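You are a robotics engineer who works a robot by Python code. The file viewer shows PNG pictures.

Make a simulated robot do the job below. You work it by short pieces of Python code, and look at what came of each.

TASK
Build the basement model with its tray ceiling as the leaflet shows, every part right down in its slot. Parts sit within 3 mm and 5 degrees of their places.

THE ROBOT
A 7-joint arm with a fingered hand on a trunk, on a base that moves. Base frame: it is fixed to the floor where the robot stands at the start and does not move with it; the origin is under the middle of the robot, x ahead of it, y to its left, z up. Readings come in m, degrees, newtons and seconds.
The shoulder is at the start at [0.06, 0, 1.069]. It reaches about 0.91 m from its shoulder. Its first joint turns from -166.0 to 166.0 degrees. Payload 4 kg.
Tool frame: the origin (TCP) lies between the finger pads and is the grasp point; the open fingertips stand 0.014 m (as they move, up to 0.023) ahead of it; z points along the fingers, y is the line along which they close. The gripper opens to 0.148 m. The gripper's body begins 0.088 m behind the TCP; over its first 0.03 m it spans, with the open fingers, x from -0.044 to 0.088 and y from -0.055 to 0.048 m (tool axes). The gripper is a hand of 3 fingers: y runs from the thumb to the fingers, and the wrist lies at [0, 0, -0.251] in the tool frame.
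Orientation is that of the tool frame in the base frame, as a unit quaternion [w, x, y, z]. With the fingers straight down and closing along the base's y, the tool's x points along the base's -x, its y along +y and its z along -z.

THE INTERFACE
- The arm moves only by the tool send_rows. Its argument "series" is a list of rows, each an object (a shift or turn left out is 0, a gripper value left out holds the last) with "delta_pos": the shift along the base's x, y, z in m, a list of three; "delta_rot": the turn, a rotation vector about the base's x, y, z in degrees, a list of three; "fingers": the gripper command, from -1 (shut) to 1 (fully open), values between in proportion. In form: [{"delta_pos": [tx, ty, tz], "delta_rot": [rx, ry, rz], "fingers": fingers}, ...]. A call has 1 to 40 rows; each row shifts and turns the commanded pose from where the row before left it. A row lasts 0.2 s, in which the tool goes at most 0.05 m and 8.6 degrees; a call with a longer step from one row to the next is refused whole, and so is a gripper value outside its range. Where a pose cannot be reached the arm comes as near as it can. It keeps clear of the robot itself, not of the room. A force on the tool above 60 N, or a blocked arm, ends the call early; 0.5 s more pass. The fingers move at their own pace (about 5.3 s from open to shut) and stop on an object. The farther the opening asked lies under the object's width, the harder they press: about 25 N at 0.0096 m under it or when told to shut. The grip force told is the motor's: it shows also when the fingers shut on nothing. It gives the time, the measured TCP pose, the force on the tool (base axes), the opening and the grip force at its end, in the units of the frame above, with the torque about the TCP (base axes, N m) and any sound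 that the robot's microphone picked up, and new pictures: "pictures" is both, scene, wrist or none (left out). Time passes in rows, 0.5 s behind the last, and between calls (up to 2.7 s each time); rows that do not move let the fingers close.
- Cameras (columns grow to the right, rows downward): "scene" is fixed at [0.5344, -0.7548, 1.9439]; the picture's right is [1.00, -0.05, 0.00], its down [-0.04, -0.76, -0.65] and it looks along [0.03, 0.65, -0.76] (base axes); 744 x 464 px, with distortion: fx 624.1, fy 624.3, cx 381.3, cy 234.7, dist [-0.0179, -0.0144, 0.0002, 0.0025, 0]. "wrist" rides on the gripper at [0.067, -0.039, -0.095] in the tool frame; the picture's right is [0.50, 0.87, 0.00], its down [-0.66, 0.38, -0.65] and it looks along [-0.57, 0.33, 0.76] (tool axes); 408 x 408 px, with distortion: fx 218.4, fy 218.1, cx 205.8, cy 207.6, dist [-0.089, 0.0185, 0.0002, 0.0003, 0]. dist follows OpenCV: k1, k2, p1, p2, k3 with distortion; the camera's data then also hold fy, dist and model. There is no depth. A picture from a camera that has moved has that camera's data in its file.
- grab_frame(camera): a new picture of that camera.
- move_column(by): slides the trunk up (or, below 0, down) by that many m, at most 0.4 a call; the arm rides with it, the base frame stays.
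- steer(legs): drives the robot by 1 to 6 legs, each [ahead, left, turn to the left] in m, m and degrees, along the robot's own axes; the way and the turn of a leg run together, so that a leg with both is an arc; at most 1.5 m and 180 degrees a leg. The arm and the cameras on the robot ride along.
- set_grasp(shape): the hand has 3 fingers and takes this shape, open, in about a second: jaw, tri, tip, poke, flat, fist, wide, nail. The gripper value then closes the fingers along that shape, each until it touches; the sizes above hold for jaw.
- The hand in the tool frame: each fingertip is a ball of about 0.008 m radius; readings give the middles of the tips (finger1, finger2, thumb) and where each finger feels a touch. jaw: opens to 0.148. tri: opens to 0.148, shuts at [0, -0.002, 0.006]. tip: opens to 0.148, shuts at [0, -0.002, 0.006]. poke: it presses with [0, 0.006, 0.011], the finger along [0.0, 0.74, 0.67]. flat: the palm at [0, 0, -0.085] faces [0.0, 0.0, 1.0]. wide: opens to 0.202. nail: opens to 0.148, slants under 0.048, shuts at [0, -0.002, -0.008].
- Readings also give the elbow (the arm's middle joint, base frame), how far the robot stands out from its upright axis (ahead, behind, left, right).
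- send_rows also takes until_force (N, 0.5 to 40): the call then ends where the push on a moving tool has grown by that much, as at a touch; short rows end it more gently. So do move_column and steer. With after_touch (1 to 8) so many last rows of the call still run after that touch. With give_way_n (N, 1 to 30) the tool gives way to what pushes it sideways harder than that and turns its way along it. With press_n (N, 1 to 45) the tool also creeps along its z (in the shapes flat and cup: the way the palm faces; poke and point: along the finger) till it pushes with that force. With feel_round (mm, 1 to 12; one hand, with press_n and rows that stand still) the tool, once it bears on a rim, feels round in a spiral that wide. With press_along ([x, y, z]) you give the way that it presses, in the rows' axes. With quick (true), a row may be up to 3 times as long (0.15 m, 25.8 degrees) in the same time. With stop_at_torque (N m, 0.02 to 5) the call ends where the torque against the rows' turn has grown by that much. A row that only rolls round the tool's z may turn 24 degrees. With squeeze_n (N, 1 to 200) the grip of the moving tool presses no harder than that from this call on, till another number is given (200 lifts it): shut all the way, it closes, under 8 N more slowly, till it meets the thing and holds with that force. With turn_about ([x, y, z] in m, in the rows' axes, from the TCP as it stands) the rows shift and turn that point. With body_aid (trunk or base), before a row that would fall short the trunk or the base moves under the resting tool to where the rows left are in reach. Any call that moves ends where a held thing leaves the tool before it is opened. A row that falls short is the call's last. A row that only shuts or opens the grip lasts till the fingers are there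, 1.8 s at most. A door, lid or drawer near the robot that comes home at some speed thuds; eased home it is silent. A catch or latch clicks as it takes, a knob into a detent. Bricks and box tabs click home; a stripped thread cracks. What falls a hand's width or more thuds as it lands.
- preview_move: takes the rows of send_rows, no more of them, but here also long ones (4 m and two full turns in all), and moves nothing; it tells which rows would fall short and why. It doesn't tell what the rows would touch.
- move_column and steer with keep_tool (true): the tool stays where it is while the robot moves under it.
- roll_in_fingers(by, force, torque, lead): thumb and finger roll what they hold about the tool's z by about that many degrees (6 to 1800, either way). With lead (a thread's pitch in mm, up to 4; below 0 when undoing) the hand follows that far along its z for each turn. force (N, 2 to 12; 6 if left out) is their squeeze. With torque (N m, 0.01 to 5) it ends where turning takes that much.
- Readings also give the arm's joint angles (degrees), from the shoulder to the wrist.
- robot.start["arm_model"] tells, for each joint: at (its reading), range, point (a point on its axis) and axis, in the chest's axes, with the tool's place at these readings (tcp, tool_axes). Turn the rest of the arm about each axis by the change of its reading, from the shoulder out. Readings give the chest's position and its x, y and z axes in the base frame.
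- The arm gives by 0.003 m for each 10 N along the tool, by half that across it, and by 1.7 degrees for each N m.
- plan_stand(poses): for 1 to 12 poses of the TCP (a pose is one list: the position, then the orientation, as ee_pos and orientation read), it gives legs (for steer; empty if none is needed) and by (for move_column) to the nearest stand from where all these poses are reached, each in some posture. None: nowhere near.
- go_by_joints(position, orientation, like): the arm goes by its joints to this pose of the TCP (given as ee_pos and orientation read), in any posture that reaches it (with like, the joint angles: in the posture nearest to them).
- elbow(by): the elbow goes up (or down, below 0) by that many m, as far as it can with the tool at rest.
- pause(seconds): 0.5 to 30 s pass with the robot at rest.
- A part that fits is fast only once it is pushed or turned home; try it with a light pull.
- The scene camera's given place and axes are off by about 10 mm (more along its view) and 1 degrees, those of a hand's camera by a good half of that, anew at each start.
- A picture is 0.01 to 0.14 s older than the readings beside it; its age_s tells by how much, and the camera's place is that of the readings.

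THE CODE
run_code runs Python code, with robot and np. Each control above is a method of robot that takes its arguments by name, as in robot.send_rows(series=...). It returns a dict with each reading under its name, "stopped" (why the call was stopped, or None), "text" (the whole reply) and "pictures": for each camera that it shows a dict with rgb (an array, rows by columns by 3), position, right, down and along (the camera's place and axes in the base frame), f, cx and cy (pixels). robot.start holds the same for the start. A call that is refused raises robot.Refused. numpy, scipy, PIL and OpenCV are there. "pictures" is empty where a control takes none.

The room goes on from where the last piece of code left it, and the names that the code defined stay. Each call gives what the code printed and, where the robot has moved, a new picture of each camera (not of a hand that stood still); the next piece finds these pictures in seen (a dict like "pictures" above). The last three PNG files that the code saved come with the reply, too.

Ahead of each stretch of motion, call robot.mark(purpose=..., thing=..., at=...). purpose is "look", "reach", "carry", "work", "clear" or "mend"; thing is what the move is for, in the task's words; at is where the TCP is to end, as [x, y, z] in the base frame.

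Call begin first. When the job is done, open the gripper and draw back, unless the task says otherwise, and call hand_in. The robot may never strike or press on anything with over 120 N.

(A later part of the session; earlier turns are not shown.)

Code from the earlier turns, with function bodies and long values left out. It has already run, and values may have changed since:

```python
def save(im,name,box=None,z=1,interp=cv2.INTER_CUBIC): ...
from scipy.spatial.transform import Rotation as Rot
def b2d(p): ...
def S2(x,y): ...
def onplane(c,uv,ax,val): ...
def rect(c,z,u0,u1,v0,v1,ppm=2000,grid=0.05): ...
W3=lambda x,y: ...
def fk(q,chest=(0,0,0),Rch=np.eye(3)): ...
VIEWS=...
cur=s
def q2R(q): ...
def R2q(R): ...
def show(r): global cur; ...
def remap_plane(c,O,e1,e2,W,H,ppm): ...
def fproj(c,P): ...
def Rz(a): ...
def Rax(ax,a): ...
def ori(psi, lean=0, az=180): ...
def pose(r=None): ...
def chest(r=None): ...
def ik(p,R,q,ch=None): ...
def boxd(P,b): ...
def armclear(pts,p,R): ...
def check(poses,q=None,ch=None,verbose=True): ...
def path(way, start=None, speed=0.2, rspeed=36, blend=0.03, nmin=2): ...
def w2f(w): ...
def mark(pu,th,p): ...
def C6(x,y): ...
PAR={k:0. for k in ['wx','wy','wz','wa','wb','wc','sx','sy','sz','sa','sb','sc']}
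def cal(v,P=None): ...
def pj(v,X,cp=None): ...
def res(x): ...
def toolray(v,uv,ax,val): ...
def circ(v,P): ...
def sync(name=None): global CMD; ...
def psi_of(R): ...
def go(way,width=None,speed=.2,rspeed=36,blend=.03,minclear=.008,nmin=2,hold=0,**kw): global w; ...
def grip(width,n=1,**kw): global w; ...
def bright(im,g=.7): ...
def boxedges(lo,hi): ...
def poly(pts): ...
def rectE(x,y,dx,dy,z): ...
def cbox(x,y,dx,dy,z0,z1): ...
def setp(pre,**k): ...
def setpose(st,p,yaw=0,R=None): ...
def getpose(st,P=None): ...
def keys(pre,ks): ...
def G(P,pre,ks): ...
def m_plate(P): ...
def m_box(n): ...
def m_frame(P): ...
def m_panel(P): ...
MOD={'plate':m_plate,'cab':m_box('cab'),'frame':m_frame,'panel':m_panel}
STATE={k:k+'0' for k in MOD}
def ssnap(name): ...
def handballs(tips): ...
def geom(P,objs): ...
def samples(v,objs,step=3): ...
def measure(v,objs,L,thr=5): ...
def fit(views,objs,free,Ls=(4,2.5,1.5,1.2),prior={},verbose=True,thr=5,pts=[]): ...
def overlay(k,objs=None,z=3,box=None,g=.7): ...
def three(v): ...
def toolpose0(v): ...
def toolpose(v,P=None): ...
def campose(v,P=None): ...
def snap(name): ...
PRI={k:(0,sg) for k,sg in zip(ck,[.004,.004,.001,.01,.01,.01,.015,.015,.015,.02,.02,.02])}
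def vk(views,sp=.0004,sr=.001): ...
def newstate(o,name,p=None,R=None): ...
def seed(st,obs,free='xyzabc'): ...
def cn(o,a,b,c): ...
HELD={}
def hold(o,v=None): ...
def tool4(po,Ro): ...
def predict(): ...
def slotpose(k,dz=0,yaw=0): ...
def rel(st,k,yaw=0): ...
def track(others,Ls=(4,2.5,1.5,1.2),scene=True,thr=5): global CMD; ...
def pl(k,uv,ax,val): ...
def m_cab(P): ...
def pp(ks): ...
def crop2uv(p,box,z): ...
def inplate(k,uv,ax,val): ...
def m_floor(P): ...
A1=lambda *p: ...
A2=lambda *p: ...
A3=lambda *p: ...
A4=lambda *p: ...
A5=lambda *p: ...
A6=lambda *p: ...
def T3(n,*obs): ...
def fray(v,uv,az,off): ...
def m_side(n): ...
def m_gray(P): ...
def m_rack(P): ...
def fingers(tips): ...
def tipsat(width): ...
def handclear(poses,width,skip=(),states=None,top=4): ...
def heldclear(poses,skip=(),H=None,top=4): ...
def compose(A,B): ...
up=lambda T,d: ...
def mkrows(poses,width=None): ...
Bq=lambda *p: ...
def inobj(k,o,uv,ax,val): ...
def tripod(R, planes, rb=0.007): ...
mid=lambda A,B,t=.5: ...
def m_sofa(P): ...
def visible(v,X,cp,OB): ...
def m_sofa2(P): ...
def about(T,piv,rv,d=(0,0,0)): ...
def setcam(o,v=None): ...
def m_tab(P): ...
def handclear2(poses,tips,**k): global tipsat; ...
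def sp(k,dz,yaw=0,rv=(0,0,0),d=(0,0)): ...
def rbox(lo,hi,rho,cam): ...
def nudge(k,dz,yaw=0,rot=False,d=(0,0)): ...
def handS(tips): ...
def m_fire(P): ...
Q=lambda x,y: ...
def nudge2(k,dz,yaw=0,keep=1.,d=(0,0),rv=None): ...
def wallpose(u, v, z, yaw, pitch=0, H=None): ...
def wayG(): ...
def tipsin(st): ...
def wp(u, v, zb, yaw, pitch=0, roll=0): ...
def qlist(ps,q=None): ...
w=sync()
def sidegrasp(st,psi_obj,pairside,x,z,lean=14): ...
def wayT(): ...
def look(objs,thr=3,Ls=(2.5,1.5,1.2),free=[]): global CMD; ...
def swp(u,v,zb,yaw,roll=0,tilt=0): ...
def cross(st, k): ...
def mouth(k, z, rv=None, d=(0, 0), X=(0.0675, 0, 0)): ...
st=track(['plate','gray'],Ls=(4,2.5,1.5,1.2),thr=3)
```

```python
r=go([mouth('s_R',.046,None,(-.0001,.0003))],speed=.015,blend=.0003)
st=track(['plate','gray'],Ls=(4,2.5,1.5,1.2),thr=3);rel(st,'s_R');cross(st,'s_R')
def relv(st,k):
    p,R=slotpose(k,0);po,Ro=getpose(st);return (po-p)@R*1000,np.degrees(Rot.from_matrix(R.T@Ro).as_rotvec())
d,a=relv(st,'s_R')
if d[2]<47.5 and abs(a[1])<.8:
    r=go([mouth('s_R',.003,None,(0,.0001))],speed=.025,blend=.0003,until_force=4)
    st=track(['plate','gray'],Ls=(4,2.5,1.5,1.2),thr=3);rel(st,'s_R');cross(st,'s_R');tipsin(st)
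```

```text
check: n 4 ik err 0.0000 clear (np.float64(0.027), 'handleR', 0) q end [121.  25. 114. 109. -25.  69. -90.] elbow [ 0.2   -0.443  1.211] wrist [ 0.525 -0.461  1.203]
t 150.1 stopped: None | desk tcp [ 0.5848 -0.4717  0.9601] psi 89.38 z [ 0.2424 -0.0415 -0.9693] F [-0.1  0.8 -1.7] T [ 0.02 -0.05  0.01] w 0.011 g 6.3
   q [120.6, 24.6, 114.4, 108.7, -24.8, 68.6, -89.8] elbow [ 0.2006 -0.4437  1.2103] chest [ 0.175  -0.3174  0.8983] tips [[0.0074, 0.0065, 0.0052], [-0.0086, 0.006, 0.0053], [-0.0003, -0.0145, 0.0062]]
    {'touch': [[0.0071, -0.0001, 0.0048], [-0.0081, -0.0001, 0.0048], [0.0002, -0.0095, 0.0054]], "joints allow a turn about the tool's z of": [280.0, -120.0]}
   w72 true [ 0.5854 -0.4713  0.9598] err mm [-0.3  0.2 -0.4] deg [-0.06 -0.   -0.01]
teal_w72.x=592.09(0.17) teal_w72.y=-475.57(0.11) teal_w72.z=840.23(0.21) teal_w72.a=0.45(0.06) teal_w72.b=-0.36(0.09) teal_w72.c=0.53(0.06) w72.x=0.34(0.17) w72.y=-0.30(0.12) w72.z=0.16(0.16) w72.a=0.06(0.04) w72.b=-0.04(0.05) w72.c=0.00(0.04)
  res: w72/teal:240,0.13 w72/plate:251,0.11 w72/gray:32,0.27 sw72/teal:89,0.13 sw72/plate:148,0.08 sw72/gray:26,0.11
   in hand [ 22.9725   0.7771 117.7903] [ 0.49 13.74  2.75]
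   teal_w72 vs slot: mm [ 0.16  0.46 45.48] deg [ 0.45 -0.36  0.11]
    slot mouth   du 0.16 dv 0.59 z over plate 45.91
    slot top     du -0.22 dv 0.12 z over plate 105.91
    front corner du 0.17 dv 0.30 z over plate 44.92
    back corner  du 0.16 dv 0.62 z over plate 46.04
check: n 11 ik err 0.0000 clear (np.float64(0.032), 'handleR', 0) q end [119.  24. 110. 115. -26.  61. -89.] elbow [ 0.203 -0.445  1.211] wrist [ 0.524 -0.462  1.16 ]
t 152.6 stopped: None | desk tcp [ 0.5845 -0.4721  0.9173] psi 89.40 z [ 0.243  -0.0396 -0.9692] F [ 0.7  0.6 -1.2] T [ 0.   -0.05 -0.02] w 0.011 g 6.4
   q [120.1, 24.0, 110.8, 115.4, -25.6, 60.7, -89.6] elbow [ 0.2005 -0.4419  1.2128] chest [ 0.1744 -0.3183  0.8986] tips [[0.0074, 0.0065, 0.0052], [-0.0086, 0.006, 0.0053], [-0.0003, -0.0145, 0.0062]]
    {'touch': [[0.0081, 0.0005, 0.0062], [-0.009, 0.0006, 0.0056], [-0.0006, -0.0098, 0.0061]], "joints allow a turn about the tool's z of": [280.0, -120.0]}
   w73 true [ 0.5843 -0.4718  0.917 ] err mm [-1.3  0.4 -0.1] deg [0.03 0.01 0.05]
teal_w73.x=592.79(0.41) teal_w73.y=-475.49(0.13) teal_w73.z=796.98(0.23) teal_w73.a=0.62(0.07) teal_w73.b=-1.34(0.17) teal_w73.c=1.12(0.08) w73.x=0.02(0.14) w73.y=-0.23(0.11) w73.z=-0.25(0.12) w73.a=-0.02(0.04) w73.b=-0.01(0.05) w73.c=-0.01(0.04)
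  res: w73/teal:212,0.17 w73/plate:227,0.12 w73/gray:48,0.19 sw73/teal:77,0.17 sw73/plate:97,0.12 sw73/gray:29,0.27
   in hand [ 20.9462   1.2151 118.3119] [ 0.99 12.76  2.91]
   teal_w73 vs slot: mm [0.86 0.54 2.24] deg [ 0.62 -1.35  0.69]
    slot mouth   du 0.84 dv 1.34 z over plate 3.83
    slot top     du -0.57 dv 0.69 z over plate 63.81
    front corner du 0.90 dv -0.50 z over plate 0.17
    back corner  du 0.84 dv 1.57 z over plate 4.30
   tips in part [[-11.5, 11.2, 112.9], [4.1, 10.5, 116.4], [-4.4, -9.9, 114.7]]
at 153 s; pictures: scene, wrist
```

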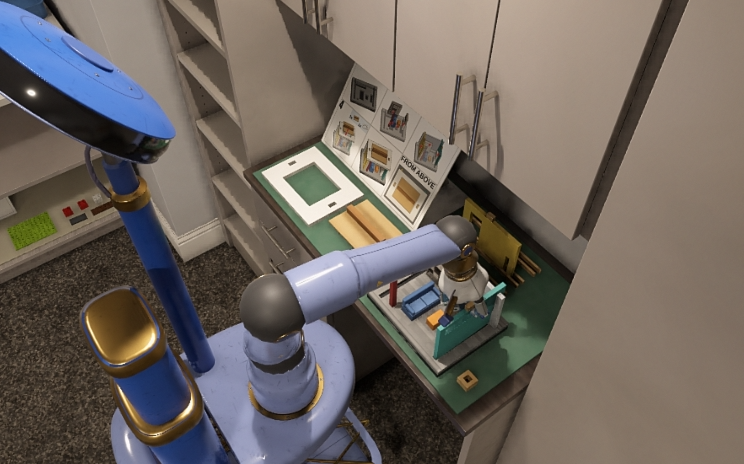

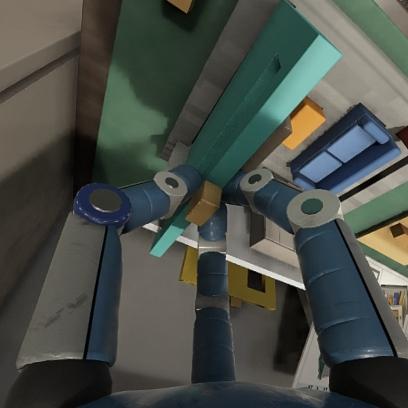

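```python
n=w['name'];newstate('gray','gray73');
for k in(n,'s'+n): VIEWS[k]['st']['gray']='gray73'
fit([n,'s'+n],['teal','gray','plate'],keys(st,'xyzabc')+keys('gray73','xybc')+vk([n]),Ls=(4,2.5,1.5,1.2),prior=PRI,thr=3);hold('teal');CMD=toolpose(w);rel('gray73','s_back');rel(st,'s_R');cross(st,'s_R')
save(overlay(w['name'],['gray','plate','teal','fire'],z=3,g=.7),'a.png')
save(overlay('s'+w['name'],['gray','plate','teal'],z=8,box=(410,265,530,385)),'b.png')
```

```text
teal_w73.x=592.73(0.39) teal_w73.y=-475.42(0.13) teal_w73.z=796.83(0.25) teal_w73.a=0.65(0.07) teal_w73.b=-1.32(0.16) teal_w73.c=1.13(0.08) gray73.x=660.56(1.61) gray73.y=-379.76(0.35) gray73.b=-1.10(0.75) gray73.c=0.42(0.24) w73.x=0.02(0.14) w73.y=-0.21(0.11) w73.z=-0.40(0.16) w73.a=-0.00(0.04) w73.b=-0.01(0.05) w73.c=-0.01(0.04)
  res: w73/teal:215,0.17 w73/gray:48,0.13 w73/plate:228,0.12 sw73/teal:79,0.15 sw73/gray:28,0.15 sw73/plate:97,0.12
   in hand [ 20.9967   1.2289 118.2961] [ 1.   12.78  2.92]
   gray73 vs slot: mm [ 1.83  0.77 -9.7 ] deg [-0.04 -1.1  -0.  ]
   teal_w73 vs slot: mm [0.81 0.61 2.08] deg [ 0.64 -1.32  0.7 ]
    slot mouth   du 0.79 dv 1.43 z over plate 3.64
    slot top     du -0.59 dv 0.76 z over plate 63.63
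    front corner du 0.84 dv -0.45 z over plate 0.05
    back corner  du 0.78 dv 1.67 z over plate 4.11
at 153 s; pictures: a.png, b.png
```

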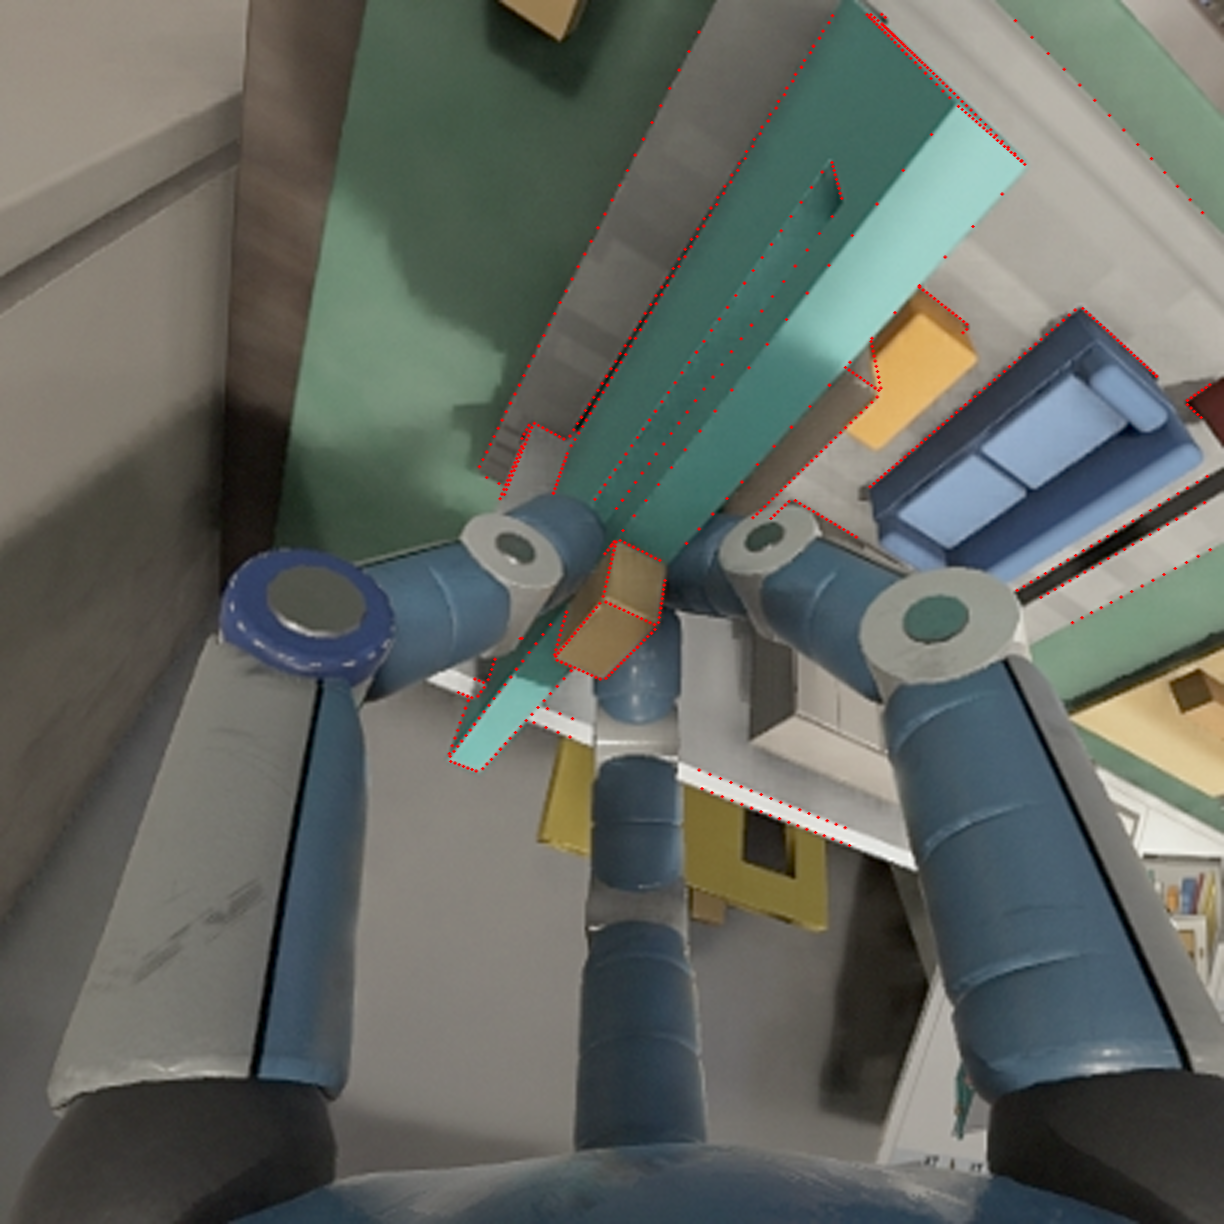

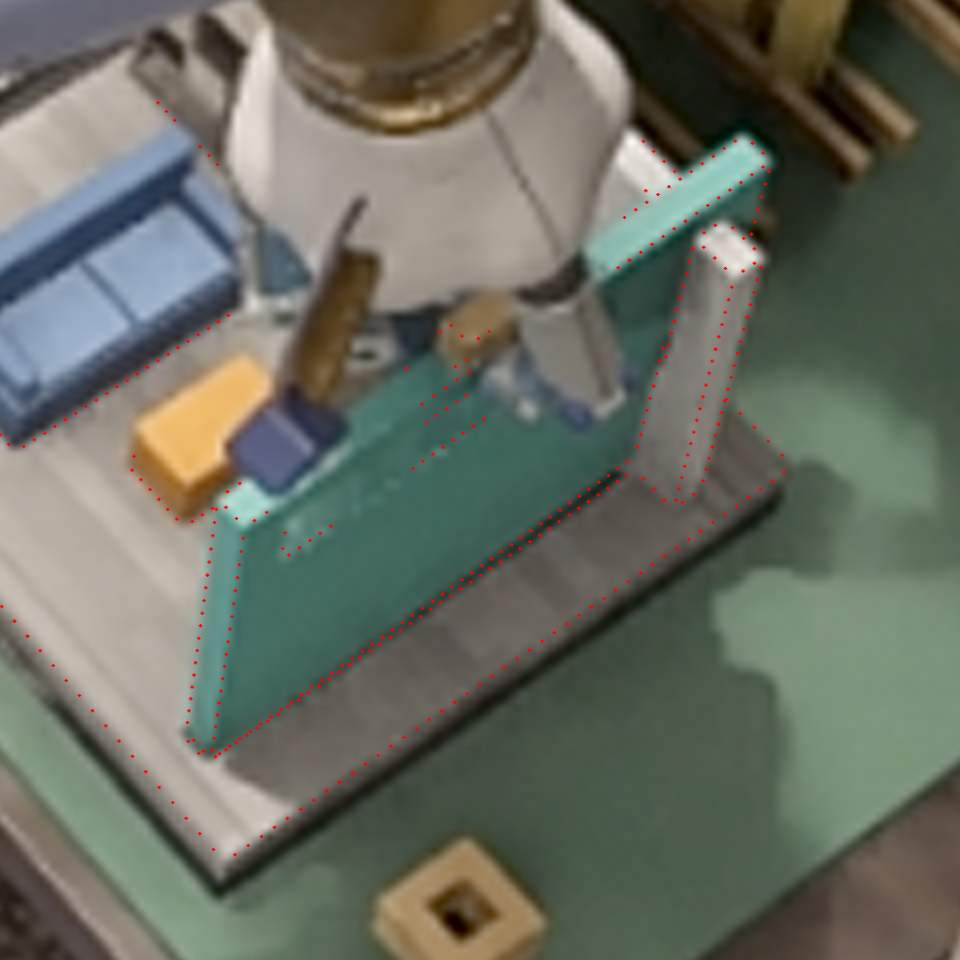

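```python
T=tool4(*sp('s_R',.0008,rv=(0,-.8,0),d=(.0002,.0001)));print((T[0]-CMD[0])*1000)
r=go([T],speed=.008,rspeed=2.5,blend=.0003)
st=track(['plate'],Ls=(4,2.5,1.5,1.2),thr=3);rel(st,'s_R');cross(st,'s_R')
```

```text
[ 0.5318  0.907  -1.2542]
check: n 4 ik err 0.0000 clear (np.float64(0.061), 'cupboard', 2) q end [120.  23. 110. 115. -25.  61. -89.] elbow [ 0.206 -0.438  1.214] wrist [ 0.526 -0.458  1.159]
t 153.5 stopped: None | desk tcp [ 0.5841 -0.4704  0.9153] psi 88.44 z [ 0.2318 -0.0568 -0.9711] F [ 0.1  0.9 -0.7] T [-0.04  0.01  0.02] w 0.011 g 6.7
   q [119.9, 22.8, 110.7, 115.4, -25.6, 60.7, -88.5] elbow [ 0.2064 -0.4364  1.214 ] chest [ 0.1745 -0.3182  0.8986] tips [[0.0074, 0.0065, 0.0052], [-0.0086, 0.006, 0.0053], [-0.0003, -0.0145, 0.0062]]
    {'touch': [[0.0082, -0.0003, 0.0051], [-0.0087, 0.0, 0.0048], [-0.0002, -0.0104, 0.0055]], "joints allow a turn about the tool's z of": [280.0, -120.0]}
   w74 true [ 0.5849 -0.4708  0.9158] err mm [0.1 0.3 0.4] deg [-0.17  0.06 -0.3 ]
teal_w74.x=591.90(0.53) teal_w74.y=-476.91(0.14) teal_w74.z=795.90(0.29) teal_w74.a=-0.38(0.07) teal_w74.b=-0.73(0.25) teal_w74.c=0.49(0.11) w74.x=0.04(0.14) w74.y=-0.38(0.13) w74.z=-0.17(0.17) w74.a=-0.01(0.04) w74.b=-0.02(0.05) w74.c=0.05(0.05)
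  res: w74/teal:215,0.20 w74/plate:189,0.11 sw74/teal:83,0.19 sw74/plate:102,0.09
   in hand [ 21.2007   0.7367 118.1341] [ 1.37 12.81  2.72]
   teal_w74 vs slot: mm [-0.02 -0.88  1.15] deg [-0.38 -0.73  0.07]
    slot mouth   du -0.04 dv -0.80 z over plate 2.00
    slot top     du -0.79 dv -0.40 z over plate 62.00
    front corner du -0.02 dv -0.99 z over plate 0.05
    back corner  du -0.04 dv -0.77 z over plate 2.26
at 154 s; pictures: scene, wrist
```

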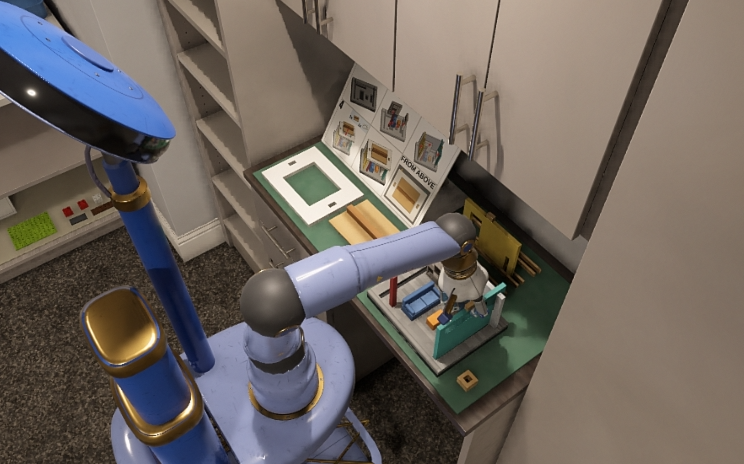

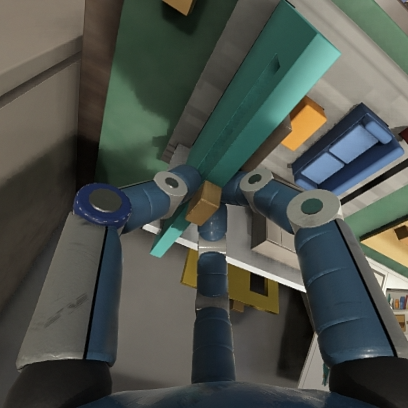

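```python
p,R=CMD
r=go([(p+[.0002,.0011,.0002],R),(p+[.0005,.0008,-.0035],R)],speed=.006,blend=.0002,until_force=3)
st=track(['plate'],Ls=(4,2.5,1.5,1.2),thr=3);rel(st,'s_R');cross(st,'s_R')
```

```text
check: n 6 ik err 0.0000 clear (np.float64(0.061), 'cupboard', 1) q end [119.  22. 110. 116. -26.  60. -88.] elbow [ 0.207 -0.437  1.215] wrist [ 0.527 -0.456  1.155]
t 155.1 stopped: None | desk tcp [ 0.5856 -0.469   0.9123] psi 88.44 z [ 0.2318 -0.0568 -0.9711] F [-0.5  0.1 -1.1] T [-0.02 -0.01 -0.01] w 0.011 g 6.0
   q [119.3, 22.5, 110.0, 115.8, -25.5, 60.0, -88.3] elbow [ 0.2076 -0.4351  1.2143] chest [ 0.1744 -0.3183  0.8986] tips [[0.0074, 0.0065, 0.0052], [-0.0086, 0.006, 0.0053], [-0.0003, -0.0145, 0.0062]]
    {'touch': [[0.0071, 0.0001, 0.0044], [-0.0088, -0.0002, 0.0052], [-0.0001, -0.0103, 0.0058]], "joints allow a turn about the tool's z of": [280.0, -120.0]}
   w75 true [ 0.5861 -0.4694  0.9124] err mm [0.7 0.9 0.3] deg [ 0.04  0.01 -0.04]
teal_w75.x=592.08(0.22) teal_w75.y=-475.10(0.30) teal_w75.z=792.29(0.22) teal_w75.a=-0.20(0.15) teal_w75.b=-0.19(0.12) teal_w75.c=0.00(0.07) w75.x=0.05(0.14) w75.y=-0.35(0.11) w75.z=-0.34(0.17) w75.a=-0.02(0.04) w75.b=-0.01(0.05) w75.c=0.02(0.04)
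  res: w75/teal:195,0.15 w75/plate:209,0.13 sw75/teal:65,0.13 sw75/plate:110,0.10
   in hand [ 22.222    1.0911 117.922 ] [ 0.87 13.34  2.88]
   teal_w75 vs slot: mm [ 0.15  0.94 -2.46] deg [-0.2  -0.2  -0.42]
    slot mouth   du 0.16 dv 0.44 z over plate -2.23
    slot top     du -0.05 dv 0.65 z over plate 57.77
    front corner du 0.16 dv 1.58 z over plate -2.75
    back corner  du 0.16 dv 0.29 z over plate -2.16
at 155 s; pictures: scene, wrist
```

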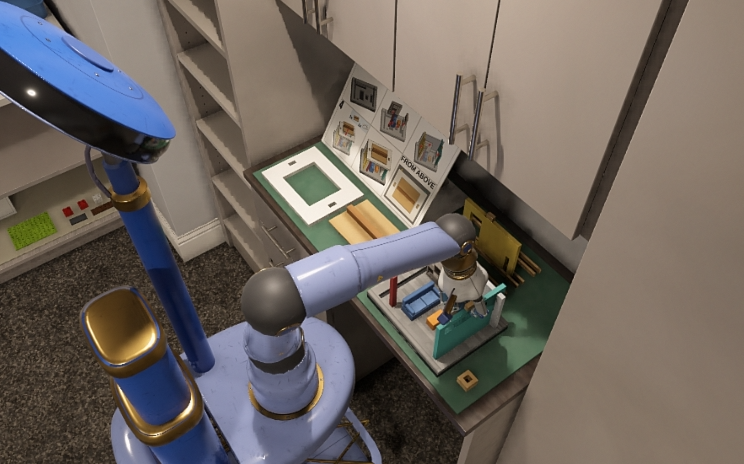

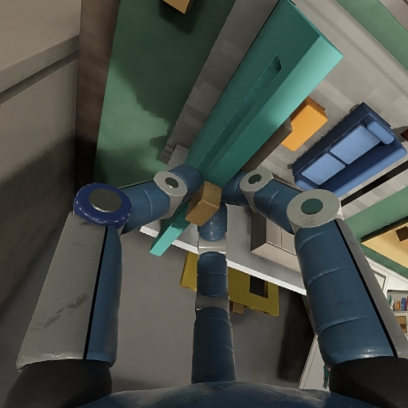

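```python
p,R=CMD;T=(p+[0,-.0006,-.0058],R)
handclear2([T],cur['fingertips'],skip=('teal',));handclear([T],.022,skip=('teal',))
r=go([T],speed=.012,blend=.0002,until_force=3.5)
st=track(['plate'],Ls=(4,2.5,1.5,1.2),thr=3);rel(st,'s_R');cross(st,'s_R')
handclear2([CMD],cur['fingertips'],skip=('teal',));handclear([CMD],.022,skip=('teal',))
```

```text
hand clear mm [('fire', (2.7, 0, 23)), ('gray', (42.7, 0, 39)), ('cab', (61.7, 0, 39)), ('tab', (88.6, 0, 23))]
   hand clear mm [('fire', (-0.3, 0, 23)), ('gray', (37.7, 0, 41)), ('cab', (58.5, 0, 41)), ('tab', (84.5, 0, 23))]
check: n 4 ik err 0.0000 clear (np.float64(0.063), 'cupboard', 0) q end [119.  22. 109. 116. -26.  59. -88.] elbow [ 0.209 -0.437  1.215] wrist [ 0.528 -0.456  1.15 ]
t 156.2 stopped: None | desk tcp [ 0.5862 -0.4714  0.907 ] psi 88.44 z [ 0.2318 -0.0568 -0.9711] F [-0.7  0.1 -0.5] T [-0.01 -0.02  0.02] w 0.011 g 6.6
   q [119.0, 22.5, 109.3, 116.6, -25.8, 59.0, -88.3] elbow [ 0.21   -0.4348  1.2153] chest [ 0.1744 -0.3183  0.8986] tips [[0.0074, 0.0065, 0.0052], [-0.0086, 0.006, 0.0053], [-0.0003, -0.0145, 0.0062]]
    {'touch': [[0.0077, 0.0, 0.0063], [-0.008, 0.0007, 0.005], [0.0006, -0.0101, 0.0064]], "joints allow a turn about the tool's z of": [280.0, -120.0]}
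   w76 true [ 0.586  -0.4711  0.9064] err mm [-0.2 -0.7  0.2] deg [ 0.04  0.03 -0.01]
teal_w76.x=592.53(0.26) teal_w76.y=-474.85(0.29) teal_w76.z=786.51(0.23) teal_w76.a=0.31(0.15) teal_w76.b=-0.51(0.14) teal_w76.c=0.08(0.08) w76.x=-0.05(0.13) w76.y=0.51(0.10) w76.z=-0.11(0.17) w76.a=-0.01(0.04) w76.b=-0.00(0.05) w76.c=0.02(0.04)
  res: w76/teal:183,0.13 w76/plate:202,0.11 sw76/teal:58,0.11 sw76/plate:103,0.09
   in hand [ 21.5012   2.1149 118.0782] [ 0.82 13.01  3.38]
   teal_w76 vs slot: mm [ 0.6   1.18 -8.24] deg [ 0.31 -0.5  -0.35]
    slot mouth   du 0.60 dv 0.76 z over plate -7.64
    slot top     du 0.07 dv 0.44 z over plate 52.35
    front corner du 0.61 dv 1.71 z over plate -9.01
    back corner  du 0.60 dv 0.64 z over plate -7.47
   hand clear mm [('fire', (2.8, 0, 23)), ('gray', (43.0, 0, 39)), ('cab', (61.9, 0, 39)), ('tab', (88.7, 0, 23))]
   hand clear mm [('fire', (-0.3, 0, 23)), ('gray', (37.9, 0, 41)), ('cab', (58.7, 0, 41)), ('tab', (84.6, 0, 23))]
at 156 s; pictures: scene, wrist
```

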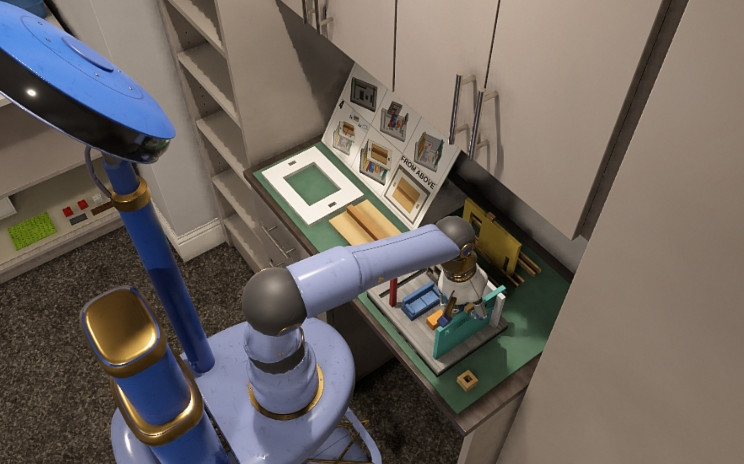

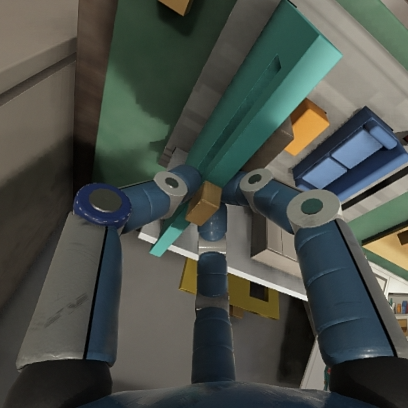

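```python
mark('clear','teal side wall',CMD[0]+[0,0,.035])
r=show(robot.send_rows(series=[{'fingers':w2f(.026),'delta_pos':[0,0,.0002]},{'delta_pos':[0,0,.0022]},{'delta_pos':[0,0,.0015]},{}]));w=sync()
st=predict();po,Ro=slotpose('s_R',-.0095);setpose(st,po,R=Ro)
look(['teal','plate'],Ls=(6,4,2.5,1.5,1.2),free=keys(st,'xyzabc'));rel(st,'s_R');cross(st,'s_R')
save(overlay(w['name'],['gray','plate','teal','fire'],z=3,g=.7),'a.png')
save(overlay('s'+w['name'],['gray','plate','teal'],z=8,box=(410,265,530,385)),'b.png')
```

```text
t 158.0 stopped: None | desk tcp [ 0.5844 -0.4705  0.9088] psi 88.33 z [ 0.2318 -0.057  -0.9711] F [-0.5 -0.3  0.1] T [-0.04  0.01  0.  ] w 0.0261 g 0.1
   q [119.4, 22.7, 109.9, 116.1, -25.9, 59.8, -88.3] elbow [ 0.2061 -0.4392  1.2137] chest [ 0.1744 -0.3183  0.8986] tips [[0.0194, 0.0105, 0.0063], [-0.018, 0.0109, 0.0058], [0.0006, -0.0222, 0.0059]]
    {"joints allow a turn about the tool's z of": [280.0, -120.0]}
teal_w77.x=591.98(0.15) teal_w77.y=-474.63(0.32) teal_w77.z=784.89(0.23) teal_w77.a=0.33(0.16) teal_w77.b=-0.04(0.09) teal_w77.c=0.40(0.07) w77.x=0.13(0.13) w77.y=-0.29(0.11) w77.z=0.35(0.18) w77.a=0.03(0.05) w77.b=-0.01(0.05) w77.c=0.03(0.04)
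  res: w77/teal:223,0.12 w77/plate:181,0.12 sw77/teal:62,0.17 sw77/plate:104,0.10
   teal_w77 vs slot: mm [ 0.06  1.4  -9.86] deg [ 0.33 -0.04 -0.02]
    slot mouth   du 0.07 dv 1.37 z over plate -9.81
    slot top     du 0.02 dv 1.02 z over plate 50.19
    front corner du 0.07 dv 1.43 z over plate -9.92
    back corner  du 0.07 dv 1.36 z over plate -9.79
at 158 s; pictures: scene, wrist, a.png, b.png
```

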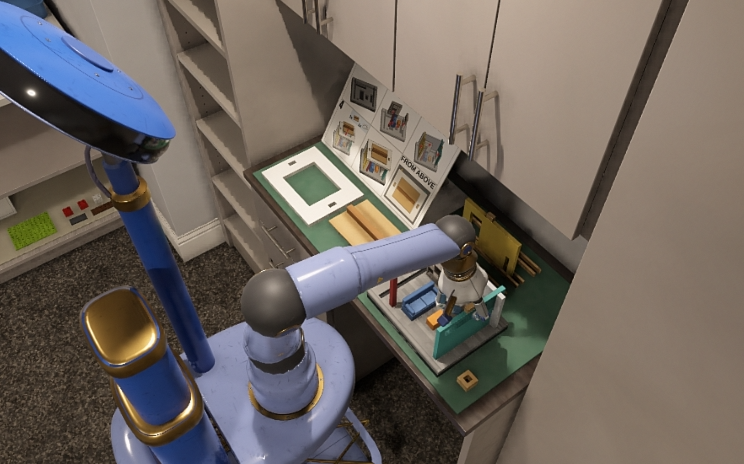

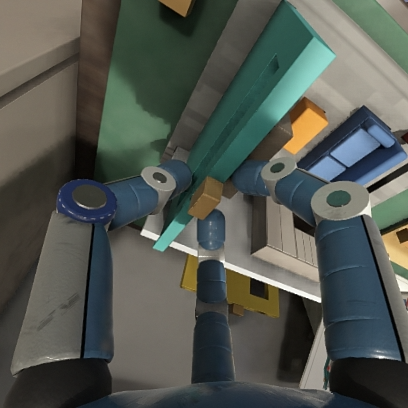

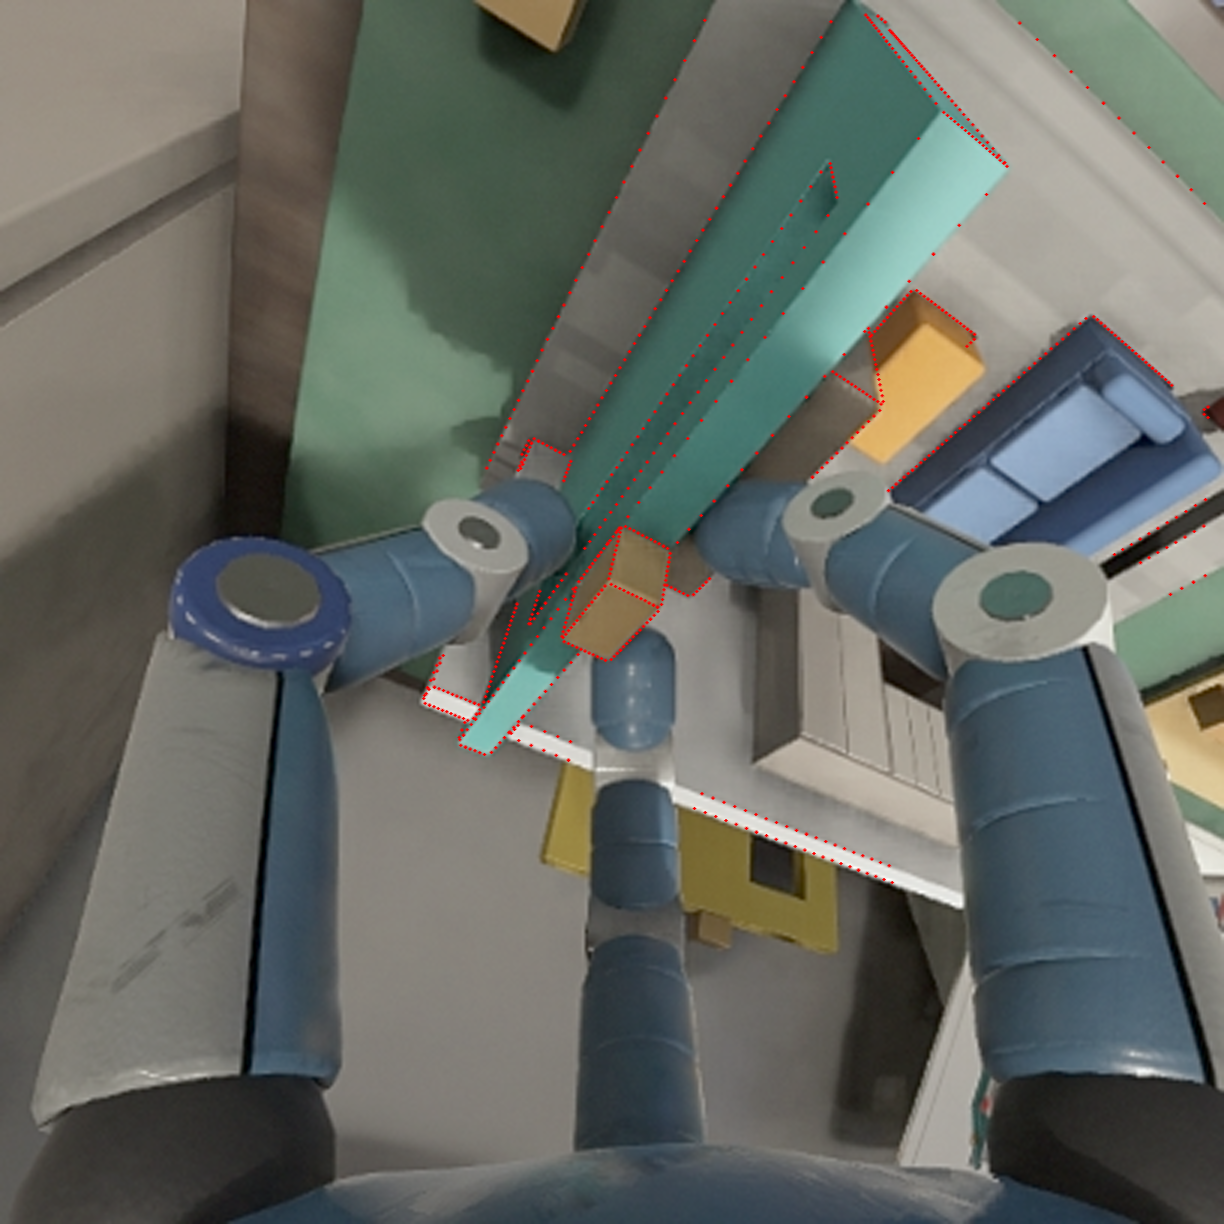

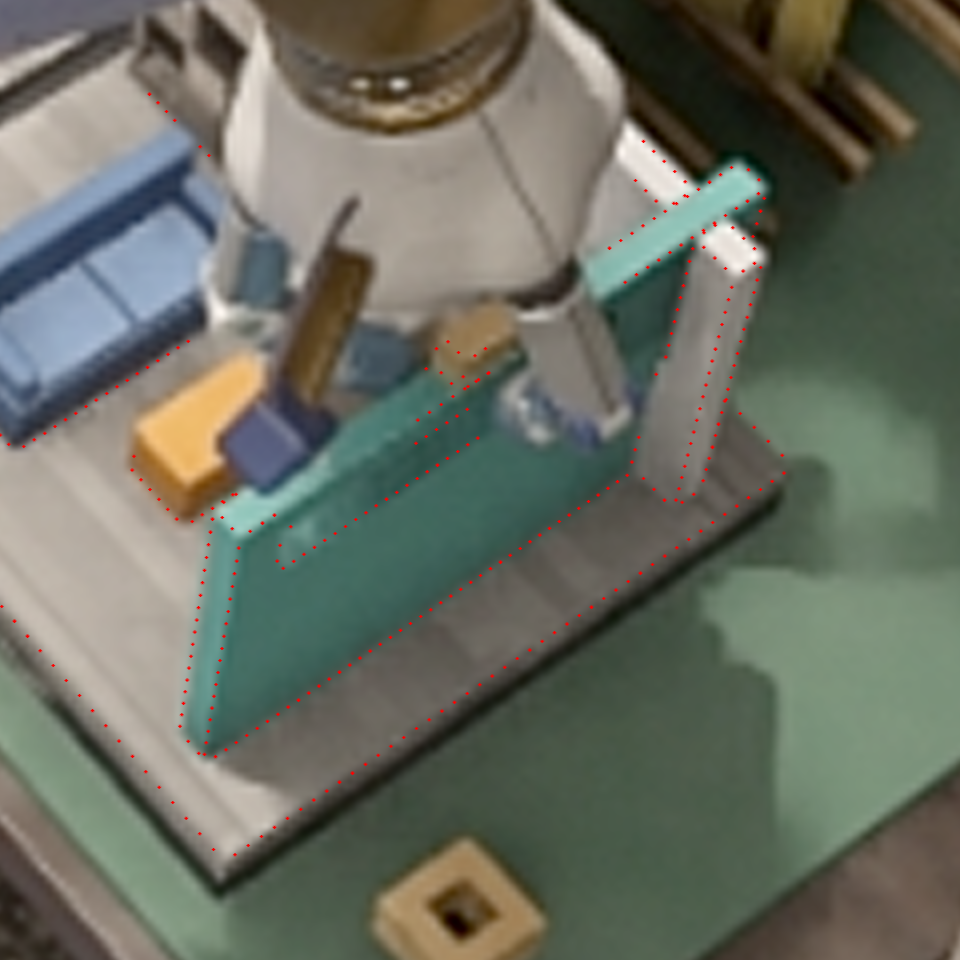

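```python
newstate('teal','tealF',*sp('s_R',-.01,d=(0,.0004)));STATE['gray']='grayF';HELD.clear()
for k in ('w68',):
    print(pl(k,np.array([1010,568])/3,2,.775),pl(k,np.array([853,997])/3,1,-.175),pl(k,np.array([853,997])/3,1,-.185))
print(pl('sw68',(415,233),2,.775))
def leafclear(ps,tips,H=None):
    S=handS(tips);nrm=np.array([-.875,0,.485]);best=[9,9]
    for i,(p,R) in enumerate(ps):
        sets=[(p+S[:,:3]@R.T,S[:,3])]
        if H:
            E=np.array(MOD[H['o']](PAR)[0],float);Q_=np.concatenate([E[:,0]+(E[:,1]-E[:,0])*t for t in np.linspace(0,1,40)]);sets.append((p+(H['p']+Q_@H['R'].T)@R.T,0))
        for j,(X,rr) in enumerate(sets):
            a=np.maximum((X-[.683,0,.775])@nrm,0);b=np.maximum(-.185-X[:,1],0);best[j]=min(best[j],(np.hypot(a,b)-rr).min())
    print('   leaflet clear mm',np.round(np.array(best)*1000,1))
TY=sidegrasp('yel0',90,+1,.003,.109,15);print(TY[0])
HY=about(TY,TY[0],[0,-22,0],[-.001,0,.030])
def wayY():
    p,R=CMD
    return [(p+[-.003,0,.034],R),([.65,-.43,.938],ori(65,28)),([.745,-.355,.933],ori(22,34,165)),(HY[0]+[-.010,-.006,.010],mid(HY[1],ori(8,36,155))),HY,about(TY,TY[0],[0,-8,0],[0,0,.016]),up(TY,.001)]
ps=path(wayY(),speed=.14,rspeed=40,blend=.006);c,e,q=check(ps);handclear(ps[1:],.038,top=7);leafclear(ps,tipsat(.038));qlist(ps)
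```

```text
[ 0.6909 -0.1716  0.775 ] [ 0.833  -0.175   1.0374] [ 0.8225 -0.185   1.0391]
[ 0.6916 -0.1752  0.775 ]
[ 0.7951 -0.3223  0.8858]
check: n 18 ik err 0.0001 clear (np.float64(0.022), 'cupboard', 14) q end [149. -47. 127.  60.  21.  84. -11.] elbow [ 0.473 -0.208  1.113] wrist [ 0.794 -0.257  1.129]
   hand clear mm [('yel', (4.0, 16, 47)), ('teal', (11.6, 1, 71)), ('gray', (12.2, 5, 71)), ('cab', (27.0, 4, 23)), ('fire', (33.7, 0, 23)), ('back', (75.3, 16)), ('rack', (85.1, 16, 23))]
   leaflet clear mm [  38.9 9000. ]
0 [ 0.584 -0.471  0.919] [120.  23. 111. 115. -26.  61. -88.] el [ 0.21 -0.44  1.21] reach 0.417 0.059 cupboard e0.0000
1 [ 0.583 -0.471  0.942] [121.  24. 114. 112. -25.  65. -88.] el [ 0.2  -0.44  1.21] reach 0.430 0.043 handleR e0.0000
2 [ 0.6   -0.46   0.942] [122.  23. 114. 112. -23.  61. -83.] el [ 0.2  -0.43  1.22] reach 0.428 0.043 handleR e0.0000
3 [ 0.619 -0.449  0.941] [122.  21. 114. 114. -20.  55. -77.] el [ 0.21 -0.43  1.22] reach 0.423 0.047 handleR e0.0000
4 [ 0.637 -0.438  0.939] [122.  20. 114. 115. -18.  49. -71.] el [ 0.21 -0.42  1.22] reach 0.416 0.052 handleR e0.0000
5 [ 0.656 -0.426  0.938] [122.  17. 115. 116. -16.  43. -64.] el [ 0.22 -0.41  1.23] reach 0.412 0.054 cupboard e0.0000
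6 [ 0.673 -0.412  0.937] [122.  12. 115. 115. -12.  40. -57.] el [ 0.23 -0.38  1.23] reach 0.414 0.048 cupboard e0.0000
7 [ 0.691 -0.398  0.936] [122.   7. 115. 114.  -8.  38. -50.] el [ 0.25 -0.36  1.23] reach 0.419 0.043 cupboard e0.0000
8 [ 0.709 -0.384  0.935] [122.   2. 115. 113.  -5.  36. -42.] el [ 0.27 -0.33  1.24] reach 0.425 0.040 cupboard e0.0000
9 [ 0.726 -0.37   0.934] [121.  -4. 115. 111.  -1.  35. -35.] el [ 0.28 -0.3   1.23] reach 0.434 0.039 cupboard e0.0000
10 [ 0.744 -0.356  0.933] [121.  -9. 115. 108.   3.  34. -28.] el [ 0.3  -0.28  1.23] reach 0.446 0.039 cupboard e0.0000
11 [ 0.76  -0.345  0.93 ] [123. -16. 115. 104.   8.  38. -21.] el [ 0.32 -0.24  1.22] reach 0.466 0.032 cupboard e0.0000
12 [ 0.776 -0.334  0.927] [124. -23. 115.  98.  11.  42. -14.] el [ 0.34 -0.21  1.2 ] reach 0.489 0.026 cupboard e0.0000
13 [ 0.79  -0.325  0.92 ] [129. -30. 117.  90.  15.  50.  -9.] el [ 0.37 -0.2   1.18] reach 0.517 0.023 cupboard e0.0000
14 [ 0.794 -0.322  0.911] [135. -35. 120.  82.  18.  60.  -8.] el [ 0.4  -0.19  1.16] reach 0.547 0.022 cupboard e0.0000
15 [ 0.795 -0.322  0.903] [142. -40. 124.  72.  19.  71. -10.] el [ 0.43 -0.2   1.14] reach 0.576 0.025 cupboard e0.0001
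16 [ 0.795 -0.322  0.892] [147. -45. 126.  63.  21.  81. -11.] el [ 0.46 -0.2   1.12] reach 0.600 0.039 cupboard e0.0000
17 [ 0.795 -0.322  0.887] [149. -47. 127.  60.  21.  84. -11.] el [ 0.47 -0.21  1.11] reach 0.608 0.045 cupboard e0.0000
at 158 s; pictures: none, as the robot has not moved
```

```python
mark('reach','yellow side wall',TY[0])
r=go(wayY(),width={1:.038},speed=.14,rspeed=40,blend=.006)
look(['yel','gray','plate']);tipsin('yel0');print((CMD[0]-TY[0])*1000)
save(overlay(w['name'],['gray','plate','teal','yel'],z=3,g=.6),'a.png')
```

```text
check: n 18 ik err 0.0001 clear (np.float64(0.022), 'cupboard', 14) q end [149. -47. 127.  60.  21.  84. -11.] elbow [ 0.473 -0.208  1.113] wrist [ 0.794 -0.257  1.129]
t 162.1 stopped: None | desk tcp [ 0.7952 -0.322   0.8855] psi 0.12 z [ 0.0038 -0.2643 -0.9644] F [-0.1  0.6  0.3] T [ 0.   -0.04  0.02] w 0.0376 g 0.1
   q [146.9, -49.4, 120.3, 60.1, 26.3, 85.4, -14.4] elbow [ 0.4751 -0.1974  1.1052] chest [ 0.1762 -0.3171  0.8982] tips [[0.0224, 0.0135, 0.0063], [-0.0232, 0.0136, 0.0057], [0.0, -0.0271, 0.0063]]
    {"joints allow a turn about the tool's z of": [200.0, -160.0]}
   w78 true [ 0.7962 -0.3218  0.8863] err mm [ 1.1  0.5 -0.5] deg [-0.23 -0.02  0.01]
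w78.x=-0.19(0.05) w78.y=-0.59(0.04) w78.z=-0.05(0.10) w78.a=0.09(0.05) w78.b=0.03(0.04) w78.c=-0.05(0.03)
  res: w78/yel:291,0.25 w78/gray:16,0.19 w78/plate:69,0.13 sw78/yel:90,0.19 sw78/gray:95,0.10 sw78/plate:167,0.10
   tips in part [[-18.5, 18.0, 103.3], [25.4, 18.0, 115.8], [3.1, -22.6, 109.2]]
[ 0.9588 -0.0625  0.4463]
at 162 s; pictures: scene, wrist, a.png
```

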